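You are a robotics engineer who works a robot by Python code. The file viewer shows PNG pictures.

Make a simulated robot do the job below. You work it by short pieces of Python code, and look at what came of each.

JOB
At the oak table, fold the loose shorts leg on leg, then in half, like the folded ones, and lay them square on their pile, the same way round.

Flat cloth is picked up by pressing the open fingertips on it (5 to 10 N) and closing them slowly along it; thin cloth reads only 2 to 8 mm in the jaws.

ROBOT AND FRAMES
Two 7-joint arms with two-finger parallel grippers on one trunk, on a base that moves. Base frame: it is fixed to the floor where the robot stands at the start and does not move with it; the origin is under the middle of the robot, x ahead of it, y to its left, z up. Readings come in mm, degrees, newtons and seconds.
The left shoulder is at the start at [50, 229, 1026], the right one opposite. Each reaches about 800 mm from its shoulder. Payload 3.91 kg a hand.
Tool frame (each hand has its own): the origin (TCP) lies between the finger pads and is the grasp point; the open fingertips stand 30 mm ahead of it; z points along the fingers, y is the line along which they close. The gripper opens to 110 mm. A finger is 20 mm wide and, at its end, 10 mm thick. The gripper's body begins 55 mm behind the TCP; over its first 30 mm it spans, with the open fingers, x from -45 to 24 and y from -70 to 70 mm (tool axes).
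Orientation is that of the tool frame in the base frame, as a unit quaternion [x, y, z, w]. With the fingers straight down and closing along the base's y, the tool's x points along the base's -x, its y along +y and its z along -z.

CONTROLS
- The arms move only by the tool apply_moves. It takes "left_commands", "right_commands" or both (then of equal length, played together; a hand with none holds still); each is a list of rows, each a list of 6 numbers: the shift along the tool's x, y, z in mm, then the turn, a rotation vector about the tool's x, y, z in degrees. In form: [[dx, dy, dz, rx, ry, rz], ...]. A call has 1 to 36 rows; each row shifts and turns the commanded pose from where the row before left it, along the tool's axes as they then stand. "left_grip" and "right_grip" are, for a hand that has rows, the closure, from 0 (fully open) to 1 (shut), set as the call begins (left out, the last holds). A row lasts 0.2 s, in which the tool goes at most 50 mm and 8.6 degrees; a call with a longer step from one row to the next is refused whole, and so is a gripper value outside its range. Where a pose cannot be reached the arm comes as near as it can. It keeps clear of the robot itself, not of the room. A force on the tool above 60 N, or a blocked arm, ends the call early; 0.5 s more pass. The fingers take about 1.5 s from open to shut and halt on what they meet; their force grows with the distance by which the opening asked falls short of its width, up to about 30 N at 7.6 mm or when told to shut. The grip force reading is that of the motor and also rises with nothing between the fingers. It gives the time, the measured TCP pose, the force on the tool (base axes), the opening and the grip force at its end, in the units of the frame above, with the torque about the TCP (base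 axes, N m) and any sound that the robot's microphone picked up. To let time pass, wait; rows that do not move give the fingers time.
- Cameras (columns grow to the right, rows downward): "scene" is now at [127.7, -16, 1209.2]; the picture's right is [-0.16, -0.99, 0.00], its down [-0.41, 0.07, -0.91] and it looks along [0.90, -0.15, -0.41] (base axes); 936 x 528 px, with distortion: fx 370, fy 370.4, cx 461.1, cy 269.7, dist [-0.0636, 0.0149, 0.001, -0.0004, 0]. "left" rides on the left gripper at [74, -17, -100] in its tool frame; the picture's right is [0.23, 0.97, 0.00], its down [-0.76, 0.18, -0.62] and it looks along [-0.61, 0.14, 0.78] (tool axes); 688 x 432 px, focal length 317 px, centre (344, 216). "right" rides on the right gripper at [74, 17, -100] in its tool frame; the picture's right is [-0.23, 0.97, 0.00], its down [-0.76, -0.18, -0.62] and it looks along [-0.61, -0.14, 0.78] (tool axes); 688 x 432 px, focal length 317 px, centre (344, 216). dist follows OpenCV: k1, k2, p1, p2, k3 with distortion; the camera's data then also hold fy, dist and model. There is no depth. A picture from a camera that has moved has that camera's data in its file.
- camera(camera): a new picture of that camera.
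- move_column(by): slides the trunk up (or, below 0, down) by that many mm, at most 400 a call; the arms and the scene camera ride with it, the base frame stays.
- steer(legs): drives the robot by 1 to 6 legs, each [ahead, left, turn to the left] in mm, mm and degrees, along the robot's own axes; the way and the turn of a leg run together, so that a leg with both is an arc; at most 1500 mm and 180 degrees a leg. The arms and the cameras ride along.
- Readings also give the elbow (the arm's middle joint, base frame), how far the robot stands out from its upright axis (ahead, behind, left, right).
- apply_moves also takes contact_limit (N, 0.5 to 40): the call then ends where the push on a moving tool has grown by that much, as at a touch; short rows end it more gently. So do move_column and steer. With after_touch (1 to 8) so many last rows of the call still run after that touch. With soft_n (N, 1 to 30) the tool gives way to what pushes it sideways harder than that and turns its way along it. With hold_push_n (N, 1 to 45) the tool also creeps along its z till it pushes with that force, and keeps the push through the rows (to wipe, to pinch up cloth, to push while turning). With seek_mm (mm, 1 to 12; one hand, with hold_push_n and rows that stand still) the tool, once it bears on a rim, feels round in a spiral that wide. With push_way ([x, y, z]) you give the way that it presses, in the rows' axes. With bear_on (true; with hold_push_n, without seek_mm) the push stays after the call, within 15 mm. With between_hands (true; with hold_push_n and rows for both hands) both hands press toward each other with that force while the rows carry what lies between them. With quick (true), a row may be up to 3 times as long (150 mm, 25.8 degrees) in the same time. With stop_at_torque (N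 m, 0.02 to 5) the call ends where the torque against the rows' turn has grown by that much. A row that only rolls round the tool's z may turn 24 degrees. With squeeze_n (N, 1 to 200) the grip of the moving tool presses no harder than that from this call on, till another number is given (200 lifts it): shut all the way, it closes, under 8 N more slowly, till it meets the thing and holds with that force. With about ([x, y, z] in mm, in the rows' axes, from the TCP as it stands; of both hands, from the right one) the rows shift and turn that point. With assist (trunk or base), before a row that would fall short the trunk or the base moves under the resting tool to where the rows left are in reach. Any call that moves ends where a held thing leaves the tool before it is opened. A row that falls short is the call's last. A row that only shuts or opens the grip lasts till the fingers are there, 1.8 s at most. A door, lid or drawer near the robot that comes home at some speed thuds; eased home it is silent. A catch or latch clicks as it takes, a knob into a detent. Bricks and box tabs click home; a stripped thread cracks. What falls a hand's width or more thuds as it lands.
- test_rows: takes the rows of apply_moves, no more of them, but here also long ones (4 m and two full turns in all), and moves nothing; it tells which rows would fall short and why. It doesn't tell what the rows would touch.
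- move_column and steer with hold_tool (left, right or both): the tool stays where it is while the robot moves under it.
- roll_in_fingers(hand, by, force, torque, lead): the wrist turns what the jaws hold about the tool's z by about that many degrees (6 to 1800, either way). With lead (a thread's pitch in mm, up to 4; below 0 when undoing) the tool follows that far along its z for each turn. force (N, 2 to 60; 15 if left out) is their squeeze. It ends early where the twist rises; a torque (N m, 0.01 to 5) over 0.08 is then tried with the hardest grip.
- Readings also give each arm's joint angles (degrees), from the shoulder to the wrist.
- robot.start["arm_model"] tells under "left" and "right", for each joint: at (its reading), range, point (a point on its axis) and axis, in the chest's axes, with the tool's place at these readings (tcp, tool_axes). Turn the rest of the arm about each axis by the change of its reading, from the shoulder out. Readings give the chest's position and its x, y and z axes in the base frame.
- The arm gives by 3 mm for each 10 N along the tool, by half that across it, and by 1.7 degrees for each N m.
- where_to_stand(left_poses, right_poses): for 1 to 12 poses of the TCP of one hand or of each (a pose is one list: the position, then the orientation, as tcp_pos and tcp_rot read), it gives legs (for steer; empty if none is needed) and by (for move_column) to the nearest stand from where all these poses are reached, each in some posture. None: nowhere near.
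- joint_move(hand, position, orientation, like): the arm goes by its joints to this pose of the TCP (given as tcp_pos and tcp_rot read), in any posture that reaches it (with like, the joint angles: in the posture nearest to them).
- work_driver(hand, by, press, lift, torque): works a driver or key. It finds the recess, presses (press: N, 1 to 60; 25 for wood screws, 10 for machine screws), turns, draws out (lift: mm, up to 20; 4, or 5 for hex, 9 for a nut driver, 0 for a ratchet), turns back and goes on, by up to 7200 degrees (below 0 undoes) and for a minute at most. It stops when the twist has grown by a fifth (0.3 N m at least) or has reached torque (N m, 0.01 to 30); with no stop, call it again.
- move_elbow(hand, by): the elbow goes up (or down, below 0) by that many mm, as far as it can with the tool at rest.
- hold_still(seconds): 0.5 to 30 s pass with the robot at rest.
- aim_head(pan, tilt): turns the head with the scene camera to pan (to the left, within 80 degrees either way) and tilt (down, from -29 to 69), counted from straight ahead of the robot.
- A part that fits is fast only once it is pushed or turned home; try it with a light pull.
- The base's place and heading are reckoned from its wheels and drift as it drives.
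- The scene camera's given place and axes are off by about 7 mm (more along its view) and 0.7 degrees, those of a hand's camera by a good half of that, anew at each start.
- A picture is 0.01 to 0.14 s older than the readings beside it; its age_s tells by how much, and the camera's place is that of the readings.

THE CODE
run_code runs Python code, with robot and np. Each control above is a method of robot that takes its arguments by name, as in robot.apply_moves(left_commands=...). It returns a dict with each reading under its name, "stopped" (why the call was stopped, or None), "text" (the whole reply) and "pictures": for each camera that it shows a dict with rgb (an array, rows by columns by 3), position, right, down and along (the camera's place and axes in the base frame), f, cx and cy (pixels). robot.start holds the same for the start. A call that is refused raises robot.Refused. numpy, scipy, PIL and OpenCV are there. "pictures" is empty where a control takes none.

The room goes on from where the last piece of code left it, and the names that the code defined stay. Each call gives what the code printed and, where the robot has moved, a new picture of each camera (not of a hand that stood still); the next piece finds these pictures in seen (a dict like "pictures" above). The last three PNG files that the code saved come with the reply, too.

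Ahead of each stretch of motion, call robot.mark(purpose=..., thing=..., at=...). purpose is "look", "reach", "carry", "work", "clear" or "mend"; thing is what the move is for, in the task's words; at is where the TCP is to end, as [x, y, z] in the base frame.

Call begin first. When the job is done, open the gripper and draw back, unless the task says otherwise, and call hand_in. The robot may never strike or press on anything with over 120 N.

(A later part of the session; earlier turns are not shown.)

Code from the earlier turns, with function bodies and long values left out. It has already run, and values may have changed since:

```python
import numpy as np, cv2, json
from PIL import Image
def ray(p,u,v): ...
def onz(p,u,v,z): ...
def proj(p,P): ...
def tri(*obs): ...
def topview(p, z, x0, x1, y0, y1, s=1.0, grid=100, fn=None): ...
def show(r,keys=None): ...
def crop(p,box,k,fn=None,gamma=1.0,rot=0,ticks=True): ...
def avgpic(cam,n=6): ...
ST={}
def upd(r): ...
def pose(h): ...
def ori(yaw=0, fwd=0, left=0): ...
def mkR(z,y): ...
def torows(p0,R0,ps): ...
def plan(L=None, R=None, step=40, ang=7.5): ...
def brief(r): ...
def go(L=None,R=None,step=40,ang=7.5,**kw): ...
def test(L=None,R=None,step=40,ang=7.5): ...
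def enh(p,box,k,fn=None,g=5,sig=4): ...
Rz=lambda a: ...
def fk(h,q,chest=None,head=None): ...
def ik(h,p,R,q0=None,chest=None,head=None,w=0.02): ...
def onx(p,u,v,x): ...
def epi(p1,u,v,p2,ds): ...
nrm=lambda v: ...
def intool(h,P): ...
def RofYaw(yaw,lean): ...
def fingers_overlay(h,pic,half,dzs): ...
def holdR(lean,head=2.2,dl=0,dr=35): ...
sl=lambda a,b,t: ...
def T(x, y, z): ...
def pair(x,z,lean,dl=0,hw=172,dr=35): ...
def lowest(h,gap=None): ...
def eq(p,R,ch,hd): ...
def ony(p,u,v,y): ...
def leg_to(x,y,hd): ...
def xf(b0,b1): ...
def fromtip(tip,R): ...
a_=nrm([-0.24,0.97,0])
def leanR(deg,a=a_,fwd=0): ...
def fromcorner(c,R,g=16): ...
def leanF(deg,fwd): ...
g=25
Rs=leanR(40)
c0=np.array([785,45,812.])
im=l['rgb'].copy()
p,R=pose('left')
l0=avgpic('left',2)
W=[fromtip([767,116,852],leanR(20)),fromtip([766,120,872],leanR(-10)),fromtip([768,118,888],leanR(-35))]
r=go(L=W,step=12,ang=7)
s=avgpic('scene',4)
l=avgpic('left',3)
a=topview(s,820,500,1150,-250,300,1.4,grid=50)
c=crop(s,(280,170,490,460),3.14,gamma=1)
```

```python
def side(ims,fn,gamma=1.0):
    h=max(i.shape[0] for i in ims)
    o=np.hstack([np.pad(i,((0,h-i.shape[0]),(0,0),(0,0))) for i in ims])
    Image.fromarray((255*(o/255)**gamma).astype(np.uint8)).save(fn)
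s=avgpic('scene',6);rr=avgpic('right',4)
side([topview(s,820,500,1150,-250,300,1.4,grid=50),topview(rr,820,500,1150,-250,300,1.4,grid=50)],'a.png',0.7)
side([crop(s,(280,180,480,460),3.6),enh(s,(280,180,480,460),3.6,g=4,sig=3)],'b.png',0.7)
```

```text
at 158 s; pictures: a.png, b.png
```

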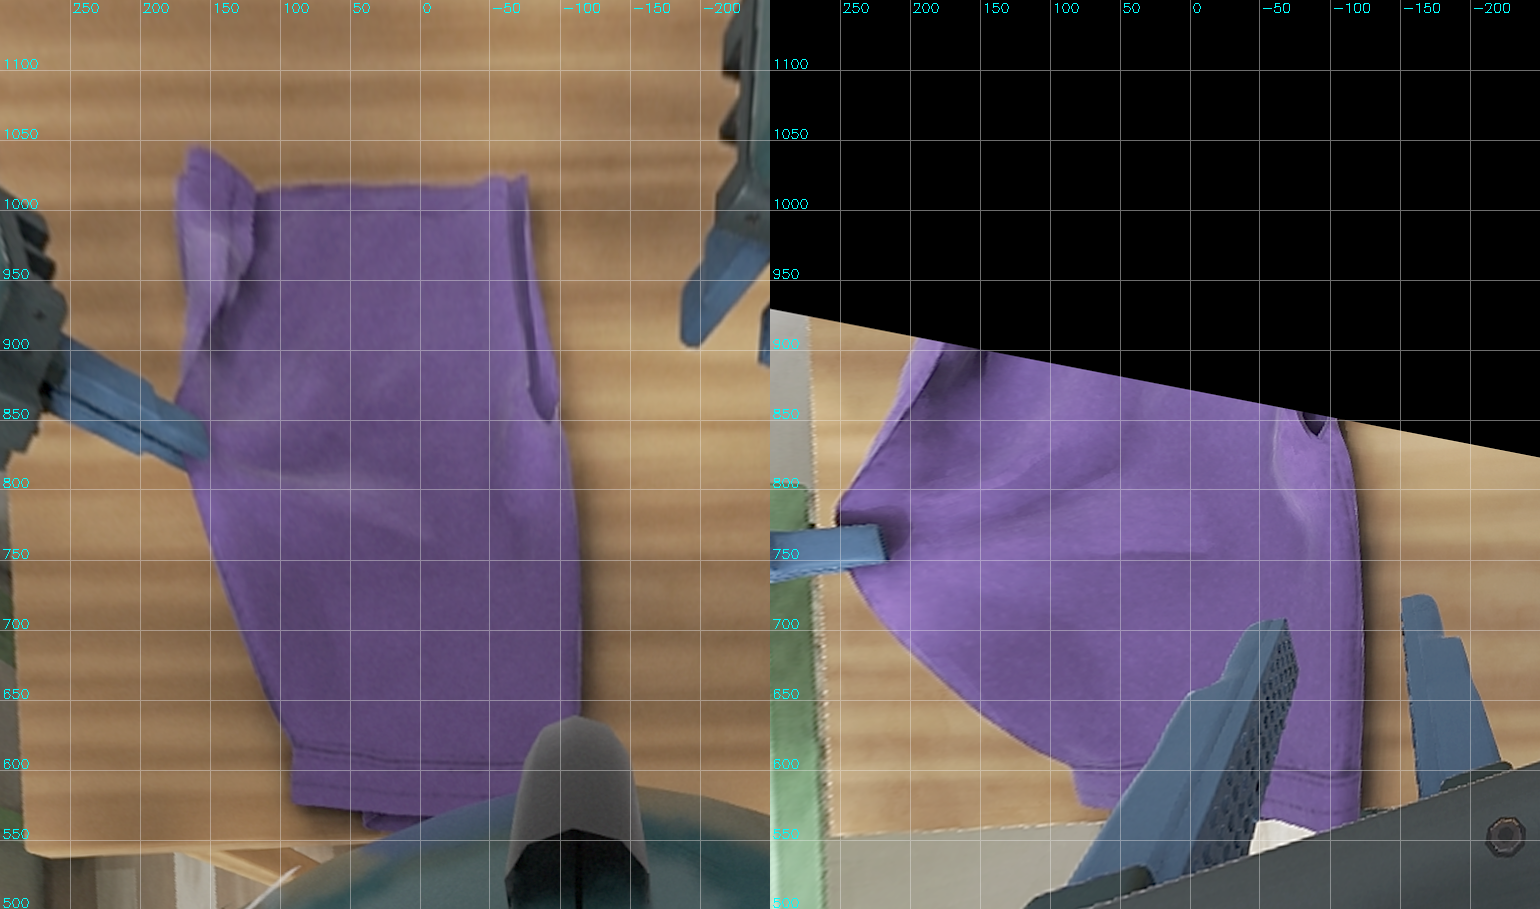

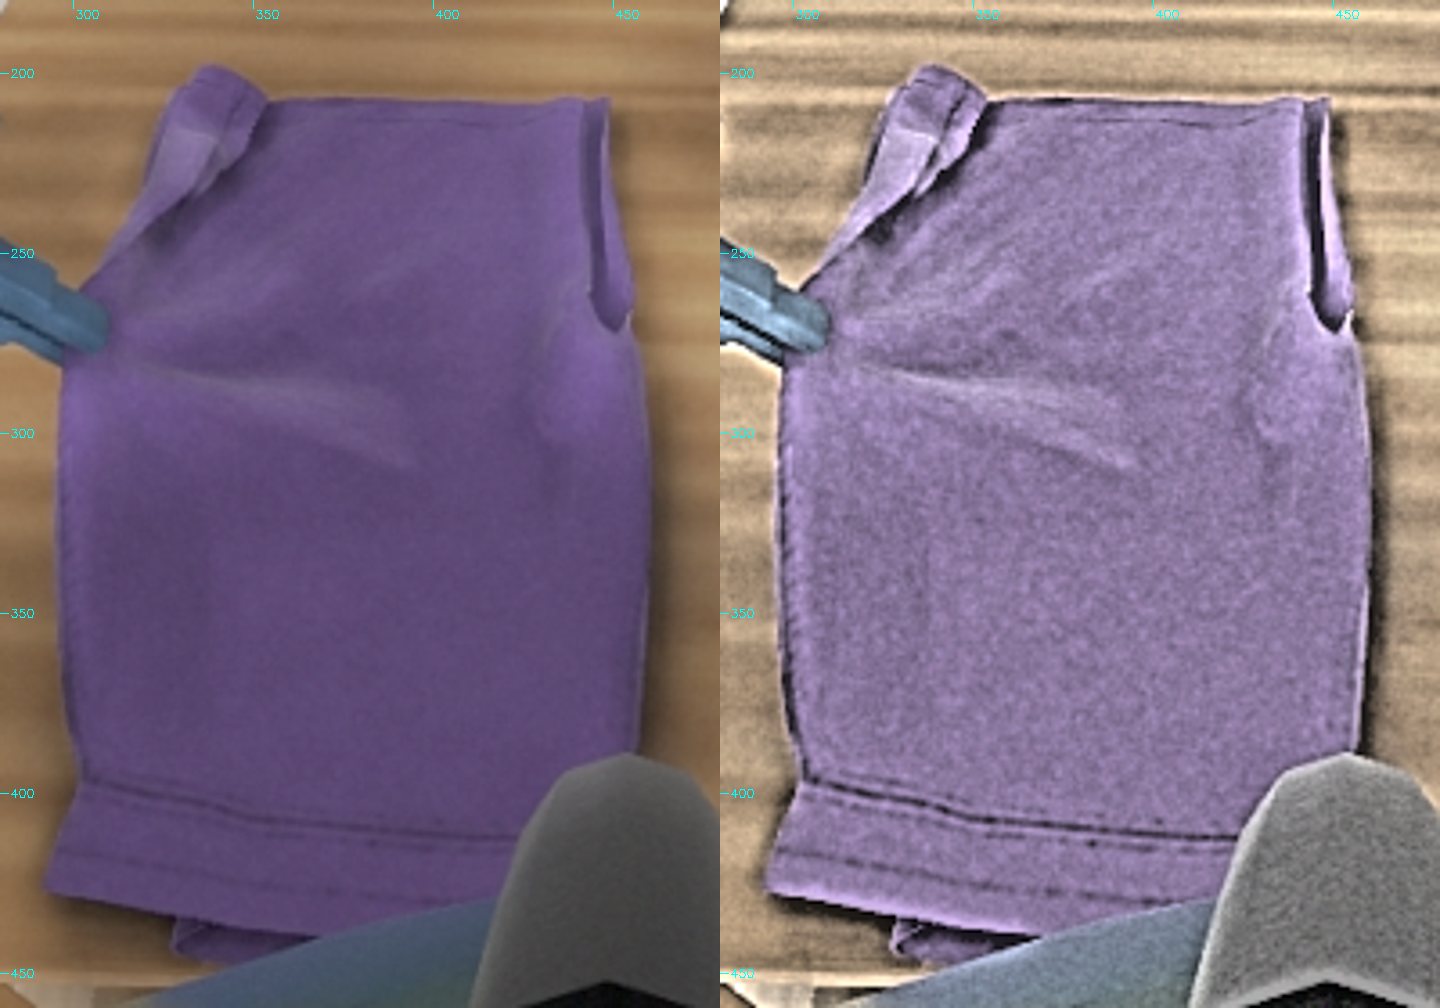

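```python
Rq=mkR([0.2,0,-0.98],[0.05,-1,0])
W=[fromtip([640,-112,880],Rq),fromtip([632,-106,845],Rq)]
test(R=W+[fromtip([632,-106,813],Rq),fromtip([632,-150,816],Rq)])
robot.mark(purpose='mend',thing='centre fold of the loose shorts',at=[626,-106,843])
r=go(R=W,step=[40,20],right_grip=0.53)
rr2=avgpic('right',4)
side([crop(rr2,(150,0,560,290),2.6),topview(rr2,815,520,760,-220,120,3,grid=50)],'a.png',0.65)
```

```text
every row is in reach
t 159.5 stopped: None
  left [764.7, 133.7, 913.1] z [ 0.13 -0.55 -0.82] y [ 0.2  -0.8   0.57] F [0.1, 0.3, -0.7] gap 2.4 30.0 J [83, 67, -96, 101, -66, 56, 35] elb [479.9, 377.7, 1129.1]
  right [625.1, -105.2, 874.6] z [ 0.2   0.   -0.98] y [ 0.05 -1.    0.01] F [0.3, 0.1, -0.3] gap 51.8 0.1 J [81, 11, -100, 119, 66, -88, -70] elb [682.0, -388.0, 1098.2]
  chest [314.6, -136.3, 1147.7] [313.9, -138.2, 2.8]
at 160 s; pictures: scene, right
```

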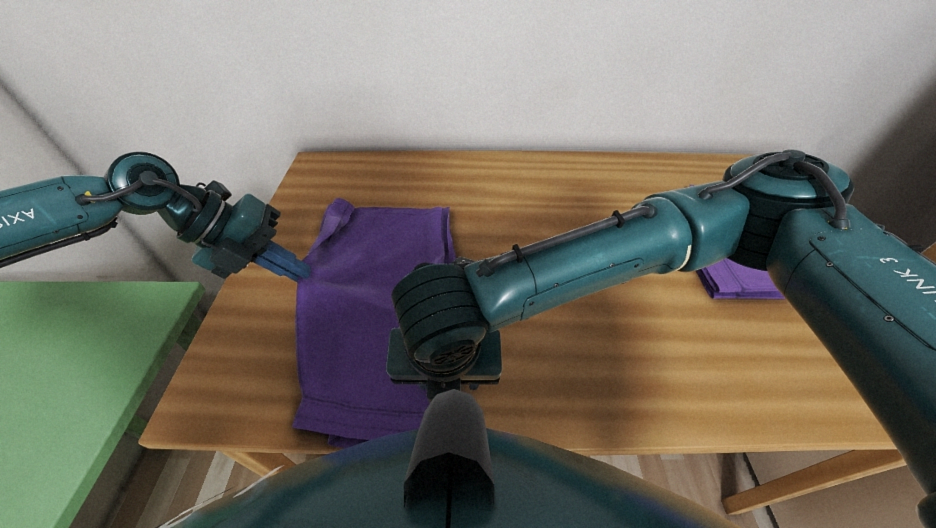

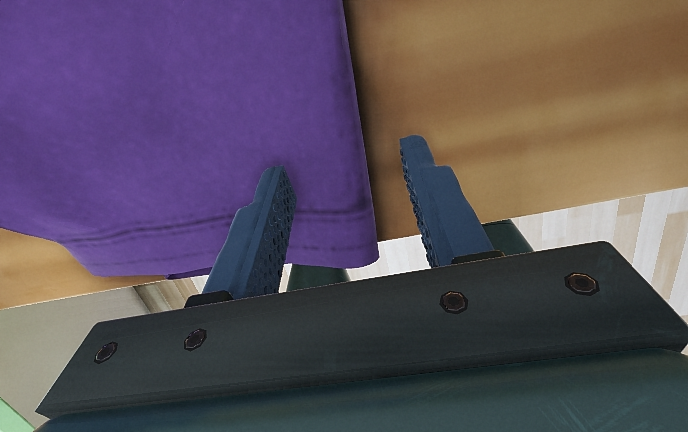

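```python
print(onz(rr2,366,165,818))
r=go(R=[fromtip([630,-103,822],Rq),fromtip([630,-103,814],Rq)],step=[12,4],contact_limit=2.5)
print(lowest('right'))
p,R=pose('right');d=R.inv().apply([0,-4.5,0]).tolist()
r=upd(robot.apply_moves(right_commands=[d+[0,0,0]]*3+[[0]*6]*2,right_grip=1.0));brief(r)
```

```text
[ 621.83019135 -115.21884808  818.        ]
t 161.2 stopped: None
  left [764.7, 133.6, 913.1] z [ 0.13 -0.55 -0.82] y [ 0.2  -0.8   0.57] F [0.0, 0.2, -0.6] gap 2.4 29.8 J [83, 67, -96, 101, -66, 56, 35] elb [479.9, 377.7, 1129.1]
  right [624.4, -103.8, 843.7] z [ 0.2   0.   -0.98] y [ 0.05 -1.    0.01] F [-0.1, 0.2, 0.0] gap 51.8 0.1 J [78, 11, -104, 117, 62, -86, -70] elb [679.0, -386.0, 1081.0]
  chest [314.6, -136.4, 1147.7] [313.9, -138.3, 2.8]
812.004084320949
t 162.3 stopped: None
  left [764.7, 133.6, 913.0] z [ 0.13 -0.55 -0.82] y [ 0.2  -0.8   0.57] F [0.0, 0.1, -0.7] gap 2.4 29.8 J [83, 67, -96, 101, -66, 56, 35] elb [479.9, 377.7, 1129.1]
  right [624.8, -117.0, 843.4] z [ 0.2   0.   -0.98] y [ 0.05 -1.    0.01] F [0.0, 0.6, -0.5] gap 0.0 15.3 J [79, 13, -104, 119, 61, -85, -70] elb [677.9, -399.1, 1082.1]
  chest [314.6, -136.3, 1147.7] [313.9, -138.3, 2.8]
at 162 s; pictures: scene, right
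```

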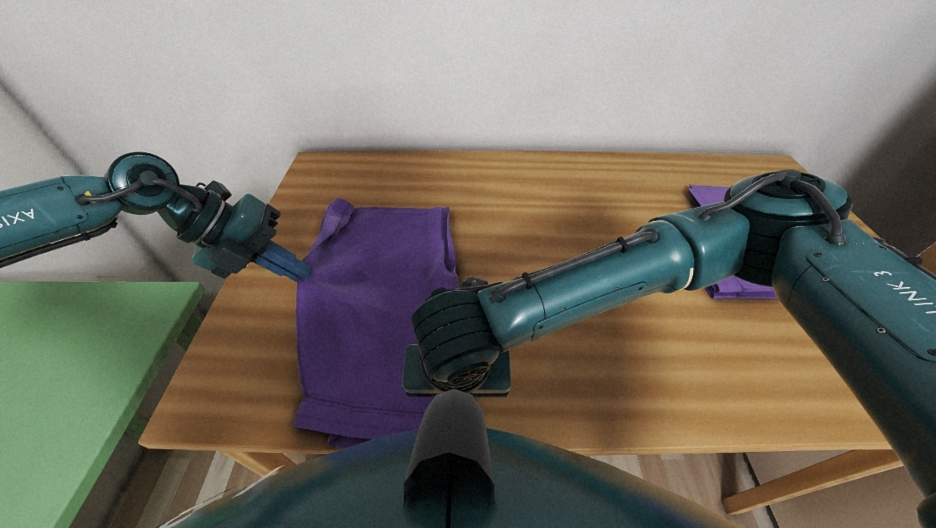

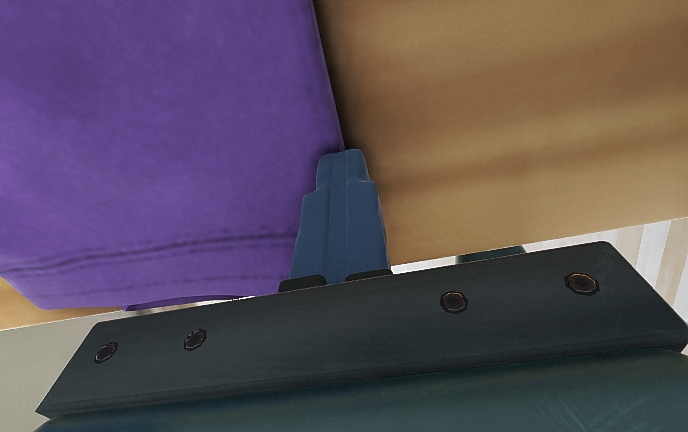

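```python
sP=avgpic('scene',4)
r=go(R=[fromtip([630,-112,834],Rq),fromtip([628,-62,832],Rq),fromtip([628,-56,818],Rq)],step=[20,25,14])
r=go(R=[fromtip([628,-56,803],Rq)],step=2.5,contact_limit=2.2)
print(lowest('right'))
r=upd(robot.hold_still(seconds=0.5));brief(r)
```

```text
t 164.0 stopped: None
  left [764.7, 133.6, 913.0] z [ 0.13 -0.55 -0.82] y [ 0.2  -0.8   0.57] F [0.0, 0.2, -0.6] gap 2.4 29.5 J [83, 67, -96, 101, -66, 56, 35] elb [479.9, 377.7, 1129.1]
  right [621.9, -56.3, 847.2] z [ 0.2  -0.   -0.98] y [ 0.05 -1.    0.01] F [-0.2, 0.5, -0.6] gap 0.0 15.5 J [78, 2, -102, 109, 64, -87, -70] elb [678.1, -337.9, 1077.9]
  chest [314.7, -136.3, 1147.7] [313.9, -138.3, 2.8]
t 165.8 stopped: stopped in row 6 (right hand): the force on the tool changed by as much as was asked; the commanded pose now lies on the row's line, as far along as the tool got
  left [764.6, 133.5, 913.1] z [ 0.13 -0.55 -0.82] y [ 0.2  -0.8   0.57] F [0.1, 0.2, -0.7] gap 2.4 30.0 J [83, 67, -96, 101, -66, 56, 35] elb [479.9, 377.7, 1129.1]
  right [621.3, -56.1, 835.9] z [ 0.2   0.   -0.98] y [ 0.05 -1.    0.01] F [-0.1, 0.1, 1.6] gap 0.0 15.5 J [77, 2, -103, 108, 62, -86, -70] elb [676.0, -337.8, 1072.1]
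  chest [314.5, -136.4, 1147.7] [313.9, -138.3, 2.8]
804.4242928028542
t 166.4 stopped: None
  left [764.7, 133.6, 913.1] z [ 0.13 -0.55 -0.82] y [ 0.2  -0.8   0.57] F [0.1, 0.2, -0.8] gap 2.4 30.4 J [83, 67, -96, 101, -66, 56, 35] elb [479.9, 377.7, 1129.1]
  right [621.2, -56.1, 836.3] z [ 0.2   0.   -0.98] y [ 0.05 -1.    0.01] F [0.4, 0.4, 0.9] gap 0.0 15.6 J [77, 2, -103, 108, 62, -86, -70] elb [676.0, -337.8, 1072.1]
  chest [314.6, -136.4, 1147.7] [313.9, -138.3, 2.8]
at 166 s; pictures: scene, right
```

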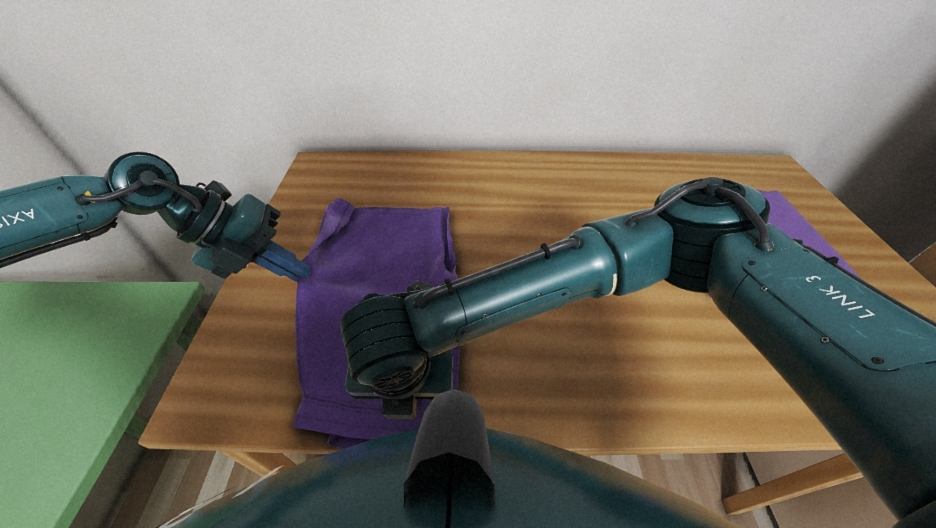

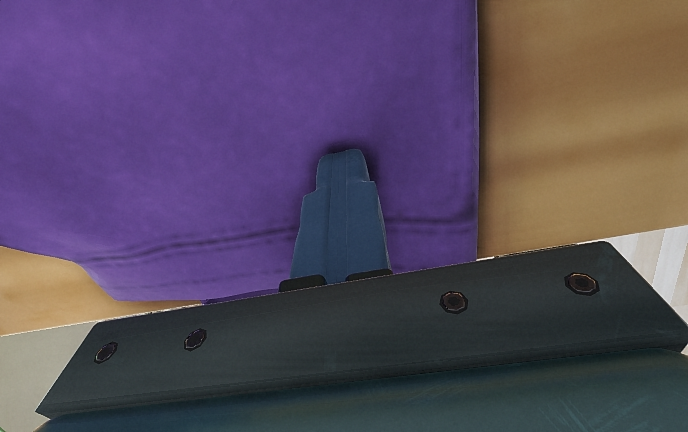

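```python
pl,Rl=pose('left');pr,Rr=pose('right')
robot.mark(purpose='mend',thing='top half of the loose shorts',at=[620,-90,836])
r=go(L=[fromtip([765,110,862],leanR(-38))],R=[(pr+[-1,-20,-0.3],Rr)],step=5)
s=avgpic('scene',4);rr2=avgpic('right',3)
side([topview(sP,815,520,900,-200,200,2,grid=50),topview(s,815,520,900,-200,200,2,grid=50)],'a.png',0.65)
```

```text
t 168.0 stopped: None
  left [760.8, 127.9, 885.9] z [ 0.15 -0.6  -0.79] y [ 0.19 -0.77  0.62] F [-0.2, 0.6, -0.8] gap 2.4 29.6 J [78, 66, -96, 100, -64, 51, 30] elb [478.1, 377.9, 1117.0]
  right [620.8, -75.3, 835.9] z [ 0.2   0.   -0.98] y [ 0.05 -1.    0.01] F [0.0, 1.7, 1.2] gap 0.0 15.8 J [77, 5, -104, 112, 62, -86, -69] elb [678.0, -356.0, 1073.0]
  chest [314.5, -136.3, 1147.7] [313.9, -138.2, 2.8]
at 168 s; pictures: scene, right, left, a.png
```

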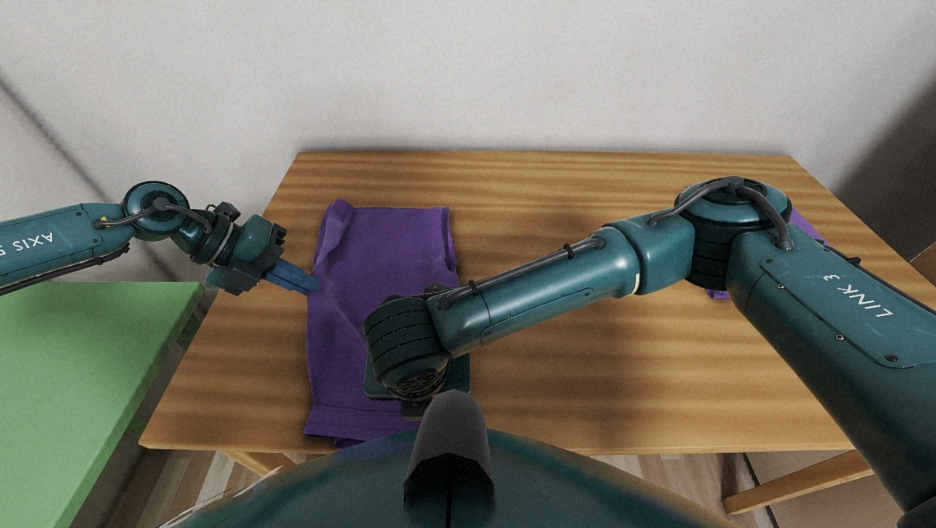

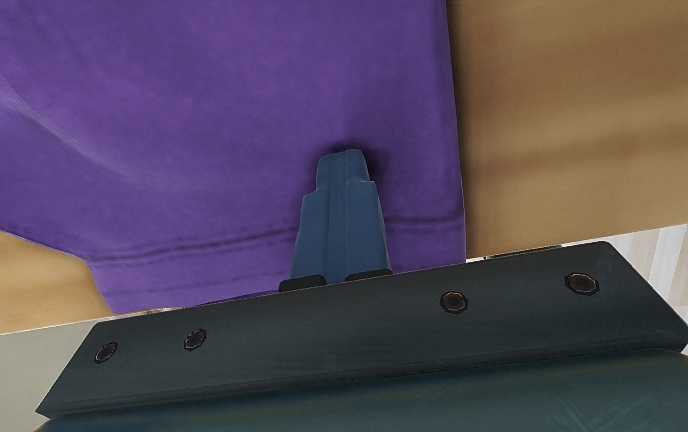

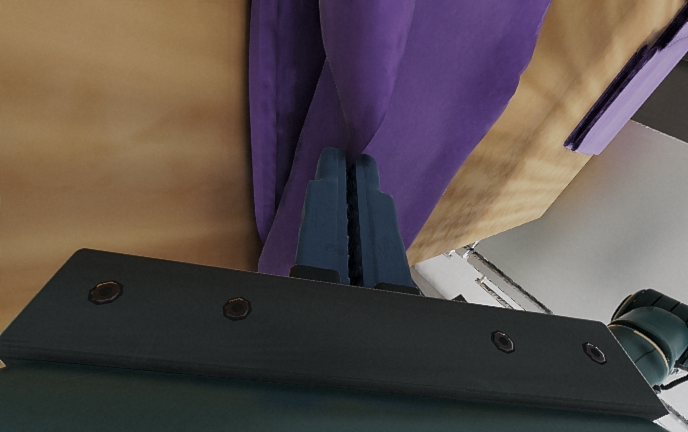

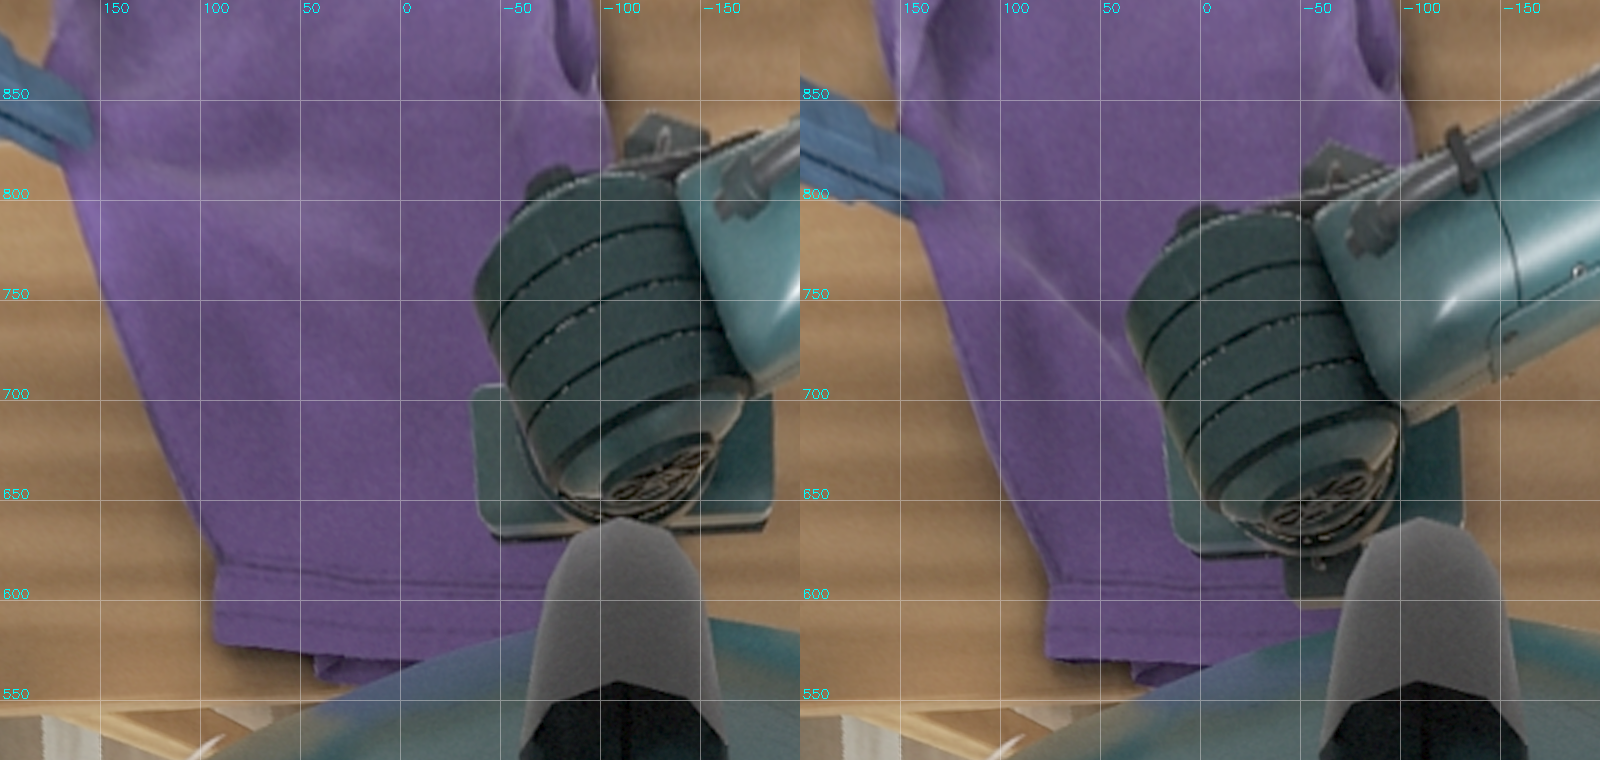

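```python
pl,Rl=pose('left');pr,Rr=pose('right')
r=go(L=[fromtip([762,102,838],leanR(-42))],R=[(pr+[-2,-30,0.1],Rr)],step=6)
s=avgpic('scene',4);rr2=avgpic('right',3)
side([topview(s,815,520,1100,-200,200,1.7,grid=50),crop(s,(280,180,480,460),3.5)],'a.png',0.65)
```

```text
t 170.0 stopped: None
  left [757.3, 122.2, 860.1] z [ 0.16 -0.65 -0.74] y [ 0.18 -0.72  0.67] F [0.0, 0.1, -0.3] gap 2.4 29.5 J [73, 66, -95, 98, -60, 46, 23] elb [477.0, 376.1, 1102.9]
  right [618.6, -105.2, 836.0] z [ 0.2   0.   -0.98] y [ 0.05 -1.    0.01] F [0.4, 1.7, 1.0] gap 0.0 15.7 J [78, 10, -105, 117, 60, -85, -69] elb [677.9, -385.0, 1076.2]
  chest [314.5, -136.2, 1147.7] [313.9, -138.3, 2.8]
at 170 s; pictures: scene, right, left, a.png
```

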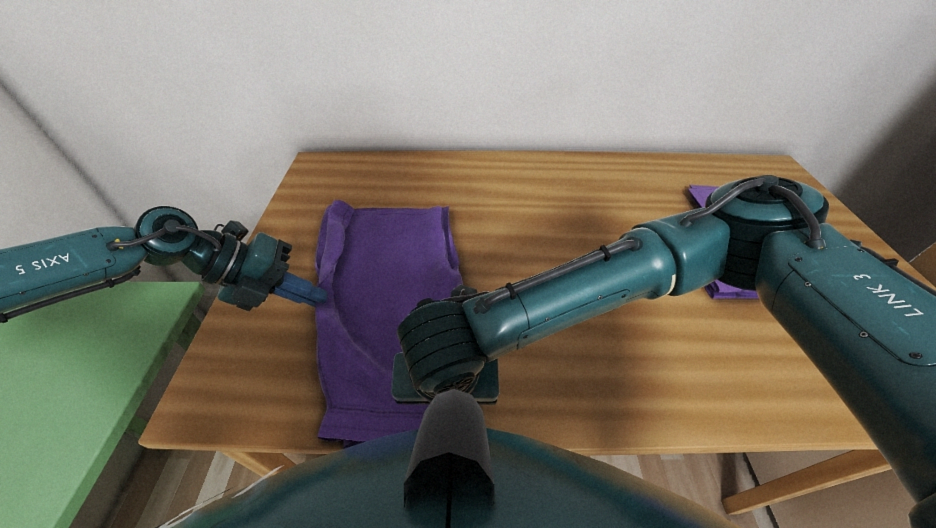

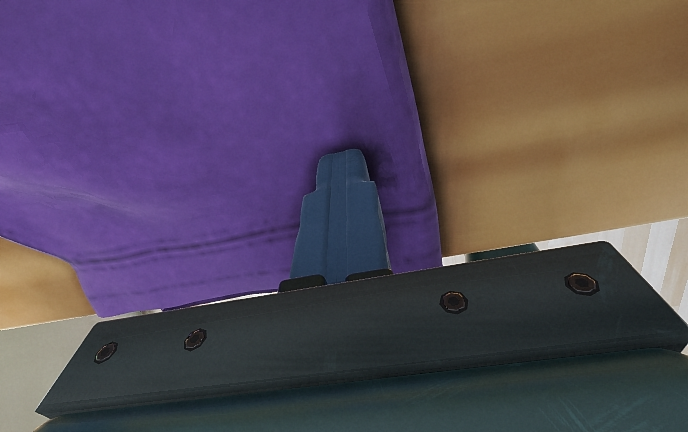

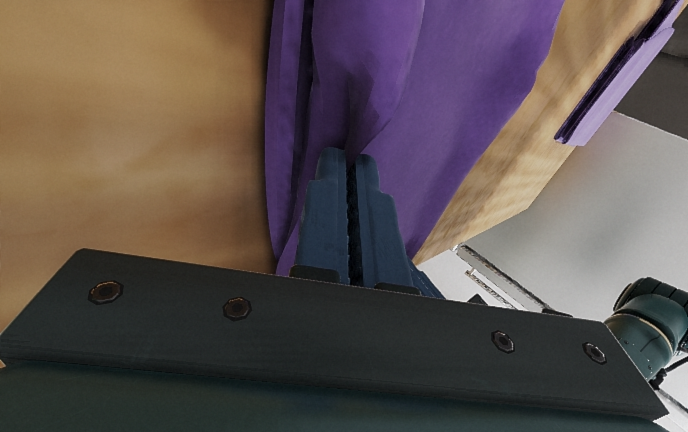

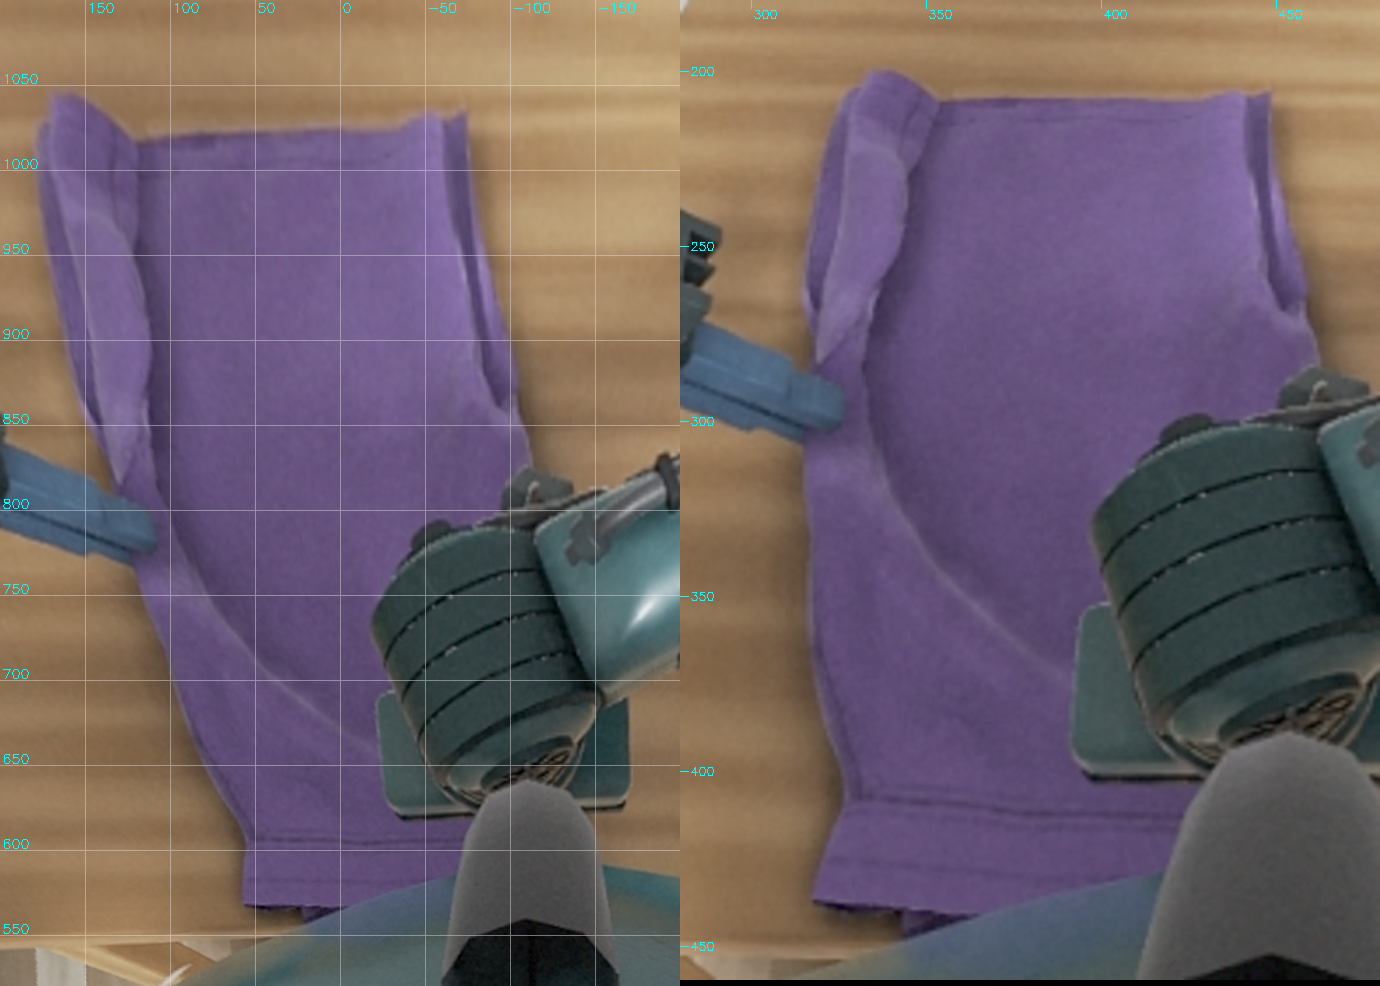

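```python
pl,Rl=pose('left');pr,Rr=pose('right')
Rr1=ori(95,12,8)
Lw=[fromtip([764,110,862],leanR(-38)),fromtip([764,122,886],leanR(-36)),fromtip([762,134,856],leanR(-44)),fromtip([760,137,830],leanR(-48))]
Rw=[(pr+[0,0,35],Rr),(pr+[40,-40,90],sl(Rr,Rr1,0.33)),(pr+[90,-80,130],sl(Rr,Rr1,0.66)),([760,-215,985],Rr1)]
test(L=Lw,R=Rw)
robot.mark(purpose='mend',thing='rolled side seam of the loose shorts',at=Lw[-1][0].round().tolist())
r=go(L=Lw,R=Rw,step=[15,30,30,30],ang=8)
s=avgpic('scene',4)
side([topview(s,815,520,1100,-200,250,1.7,grid=50),crop(s,(280,180,480,460),3.5)],'a.png',0.65)
```

```text
every row is in reach
t 173.5 stopped: None
  left [754.9, 158.1, 850.2] z [ 0.18 -0.72 -0.67] y [ 0.16 -0.65  0.74] F [-0.1, 0.4, -0.8] gap 2.4 30.0 J [66, 69, -91, 92, -47, 48, 7] elb [458.1, 383.0, 1093.9]
  right [760.2, -214.5, 986.0] z [ 0.21  0.14 -0.97] y [-0.97 -0.08 -0.22] F [-0.1, 0.0, -0.4] gap 0.0 16.0 J [84, 38, -78, 114, 78, -89, -18] elb [638.8, -526.9, 1123.0]
  chest [314.7, -136.5, 1146.9] [313.9, -138.3, 2.8]
at 174 s; pictures: scene, right, left, a.png
```

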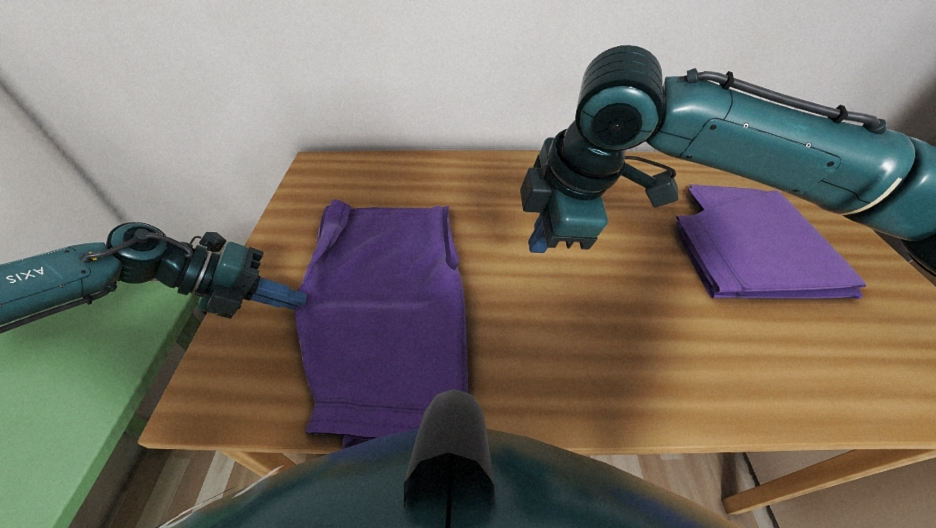

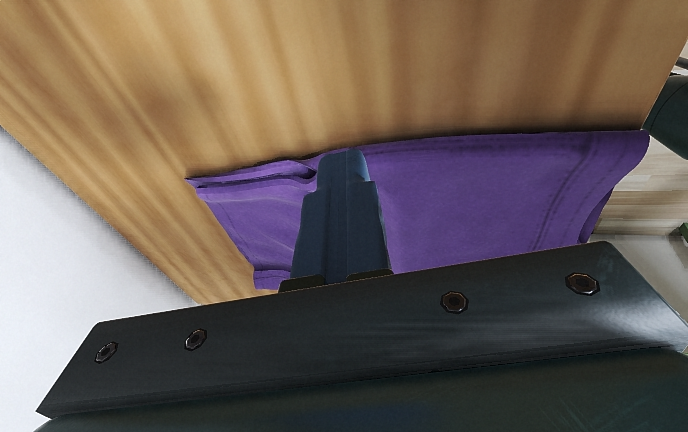

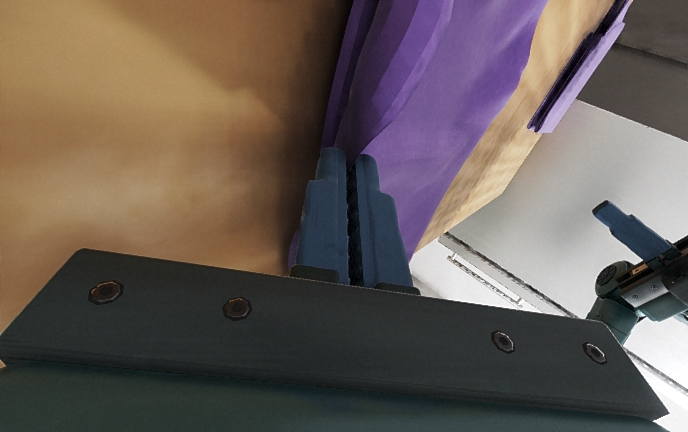

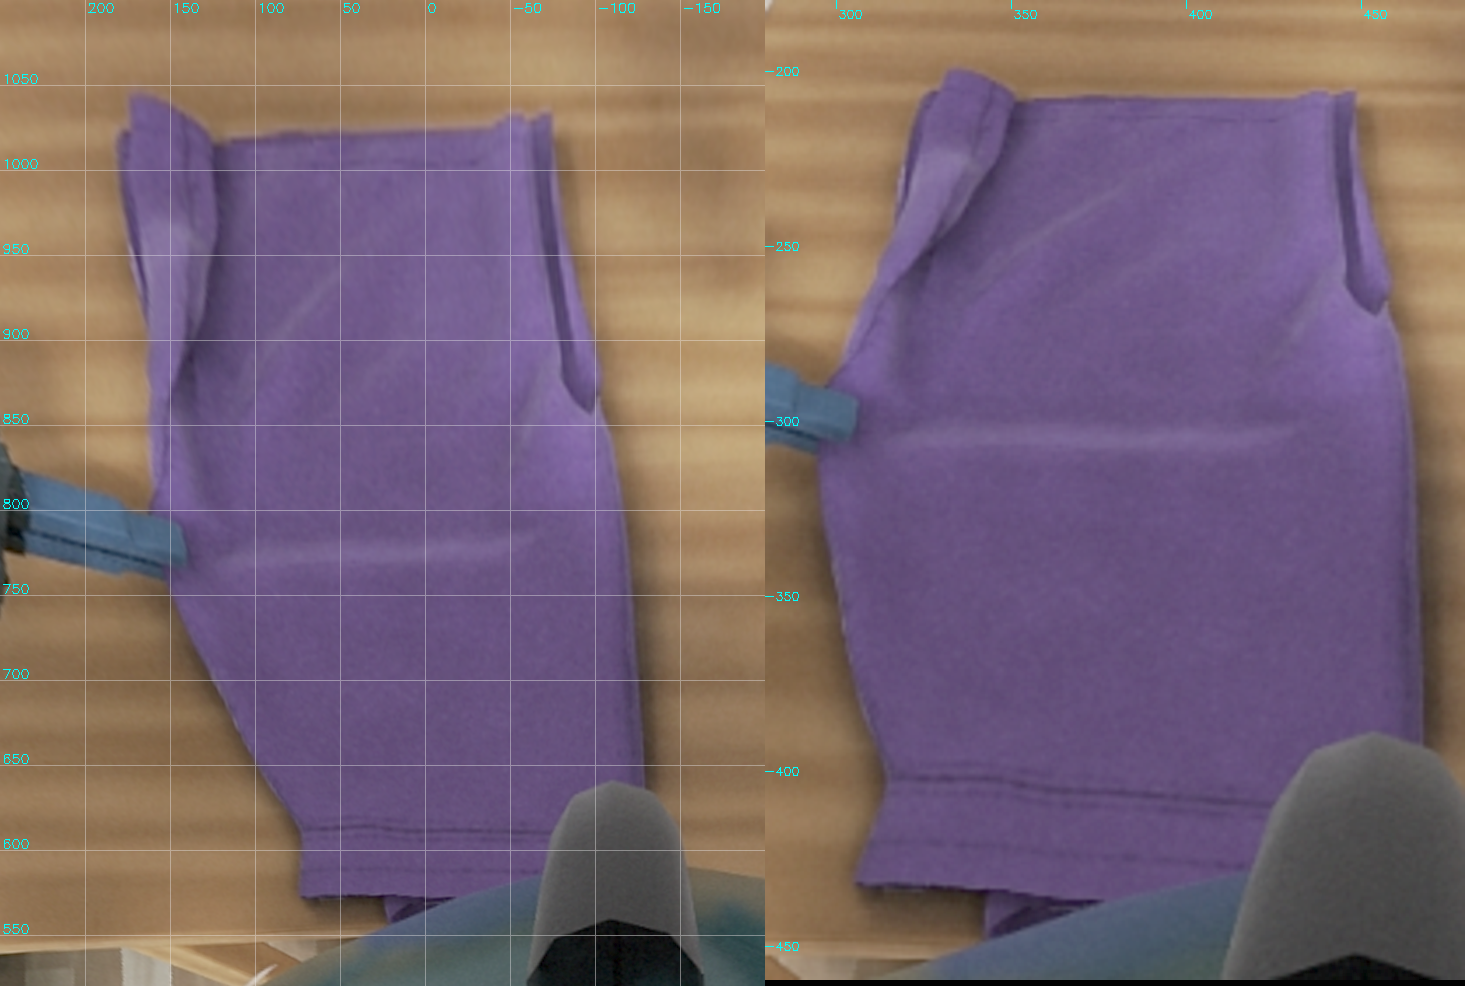

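```python
q0=[86,-10,-105,100,65,-93,-60]
for ch,hd in((ST['chest position'],2.8),([300,-80,1146],2.8),([300,-40,1146],2.8),([290,-80,1146],12),([290,-120,1146],15)):
    out=[]
    for z in([0.2,0.2,-0.95],[0.2,0,-0.98],[0.15,-0.25,-0.95],[0.1,-0.45,-0.89]):
        R=mkR(z,[0,-1,0]);p,_=fromtip([588,55,808],R)
        q,a,b=ik('right',p,R,q0,chest=ch,head=hd);out.append((a,b,int(q[1]),int(q[5])))
    R=leanF(0,42);p,_=fromtip([985,-60,1020],R);q,a,b=ik('left',p,R,[70,10,-70,50,-130,60,50],chest=ch,head=hd)
    R=leanF(35,25);p,_=fromtip([960,135,815],R);q2,a2,b2=ik('left',p,R,[80,15,-100,50,-110,90,60],chest=ch,head=hd)
    print(ch,hd,out,'L top',a,b,q[3],'L scoop',a2,b2,q2[3])
```

```text
[314.7, -136.5, 1146.9] 2.8 [(0.0, 0.0, -13, -76), (0.0, 0.0, -20, -85), (14.6, 5.2, -22, -107), (34.8, 12.2, -22, -109)] L top 0.0 0.0 69.0 L scoop 0.0 0.0 33.0
[300, -80, 1146] 2.8 [(0.0, 0.0, -2, -76), (0.0, 0.0, -10, -85), (0.0, 0.0, -19, -96), (7.2, 2.7, -22, -114)] L top 0.0 0.0 54.0 L scoop 4.8 1.7 8.0
[300, -40, 1146] 2.8 [(0.0, 0.0, 5, -75), (0.0, 0.0, -3, -85), (0.0, 0.0, -12, -95), (0.0, 0.0, -20, -104)] L top 0.0 0.0 44.0 L scoop 10.0 3.6 8.0
[290, -80, 1146] 12 [(0.0, 0.0, 7, -77), (0.0, 0.0, -1, -85), (0.0, 0.0, -9, -95), (0.0, 0.0, -17, -105)] L top 2.7 0.9 29.0 L scoop 26.7 9.1 8.0
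[290, -120, 1146] 15 [(0.0, 0.0, 3, -77), (0.0, 0.0, -4, -86), (0.0, 0.0, -13, -96), (0.0, 0.0, -21, -105)] L top 0.1 0.0 28.0 L scoop 28.8 9.6 8.0
at 174 s; pictures: none, as the robot has not moved
```

```python
pl,Rl=pose('left');zt=Rl.apply([0,0,1])
Rs2=leanF(32,24)
g=22
pre=fromcorner([955,95,850],Rs2,g)
W=[(pl+[0,0,2],Rl),(pl-8*zt+[0,0,3],Rl),(pl-35*zt+[0,0,5],Rl),([860,150,935],sl(Rl,Rs2,0.5)),pre]
test(L=W)
robot.mark(purpose='mend',thing='rolled hem corner of the loose shorts',at=pre[0].round().tolist())
r=go(L=W,step=[10,10,20,35,35],ang=8,left_grip=0.6)
s=avgpic('scene',4);l=avgpic('left',4)
side([crop(l,(150,0,560,290),2.6),topview(l,820,820,1080,40,260,3,grid=50)],'a.png',0.65)
```

```text
every row is in reach
t 177.4 stopped: None
  left [934.9, 102.6, 888.2] z [ 0.21  0.6  -0.77] y [ 0.42 -0.77 -0.48] F [-0.7, -0.4, -0.3] gap 44.4 0.0 J [90, 10, -117, 53, -110, 85, 67] elb [659.9, 144.0, 1138.0]
  right [760.6, -214.1, 985.7] z [ 0.21  0.14 -0.97] y [-0.97 -0.08 -0.22] F [-0.4, 0.4, -0.5] gap 0.0 16.0 J [84, 38, -79, 114, 78, -88, -18] elb [639.2, -526.1, 1123.8]
  chest [314.9, -136.3, 1147.4] [313.9, -138.3, 2.8]
at 177 s; pictures: scene, left, a.png
```

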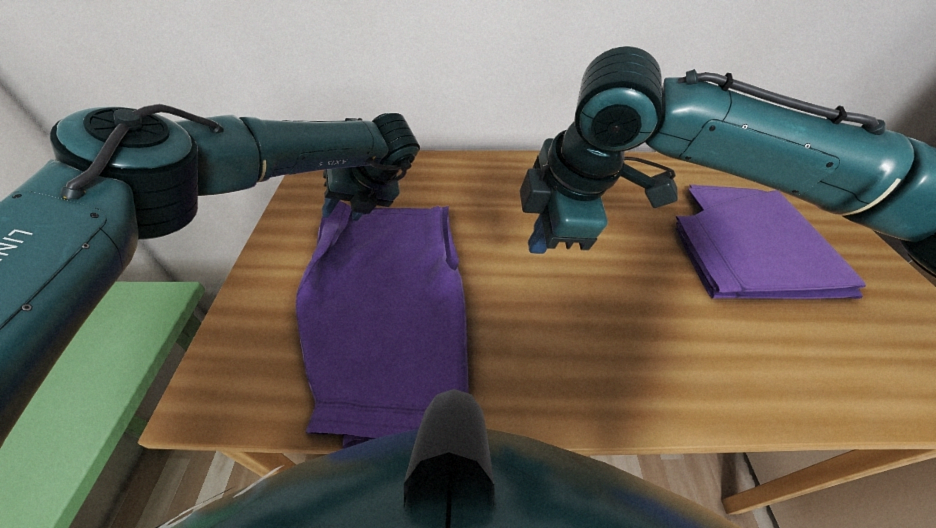

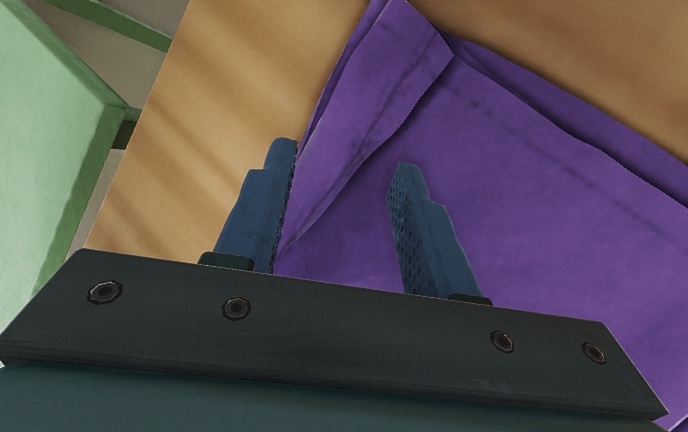

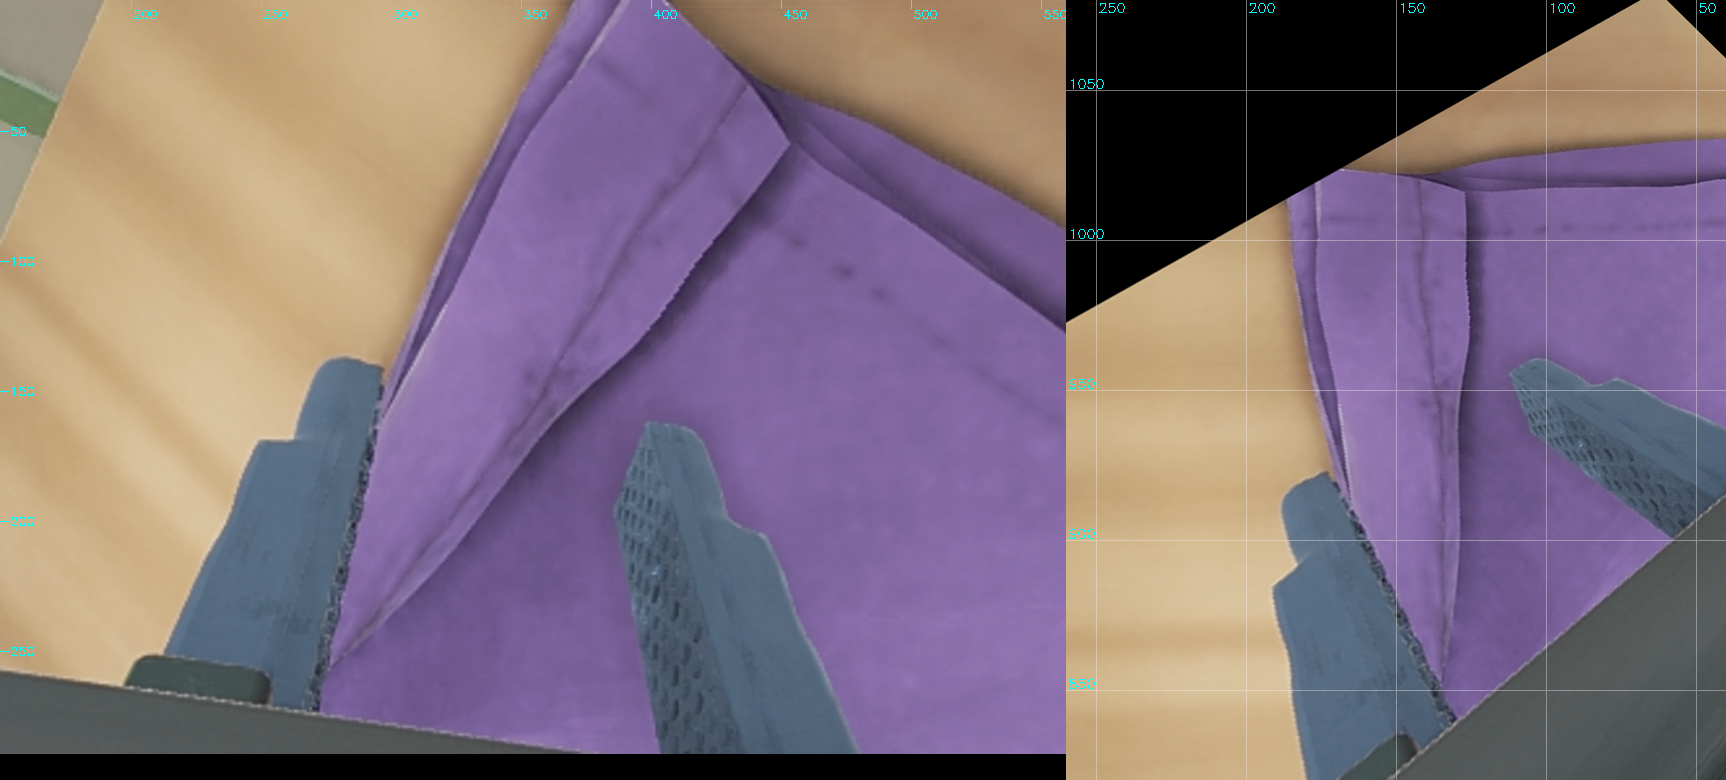

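```python
W=[fromcorner([925,96,826],Rs2,g),fromcorner([924,100,815.5],Rs2,g),fromcorner([930,125,815.5],Rs2,g),fromcorner([948,143,816.5],Rs2,g)]
test(L=W)
r=go(L=W,step=[20,8,8,8])
print(lowest('left'))
l=avgpic('left',3)
crop(l,(150,0,560,290),3,'a.png',gamma=0.65);
```

```text
every row is in reach
t 180.1 stopped: None
  left [928.6, 149.4, 855.3] z [ 0.21  0.59 -0.78] y [ 0.41 -0.78 -0.48] F [-0.3, -0.4, -0.7] gap 44.4 0.2 J [88, 16, -118, 56, -113, 80, 67] elb [652.0, 176.0, 1124.9]
  right [760.7, -214.2, 985.7] z [ 0.21  0.14 -0.97] y [-0.97 -0.08 -0.22] F [0.0, 0.3, -0.4] gap 0.0 15.5 J [84, 38, -79, 114, 78, -88, -18] elb [639.2, -526.1, 1123.8]
  chest [314.9, -136.4, 1147.4] [313.9, -138.3, 2.8]
812.3736569284165
at 180 s; pictures: scene, left, a.png
```

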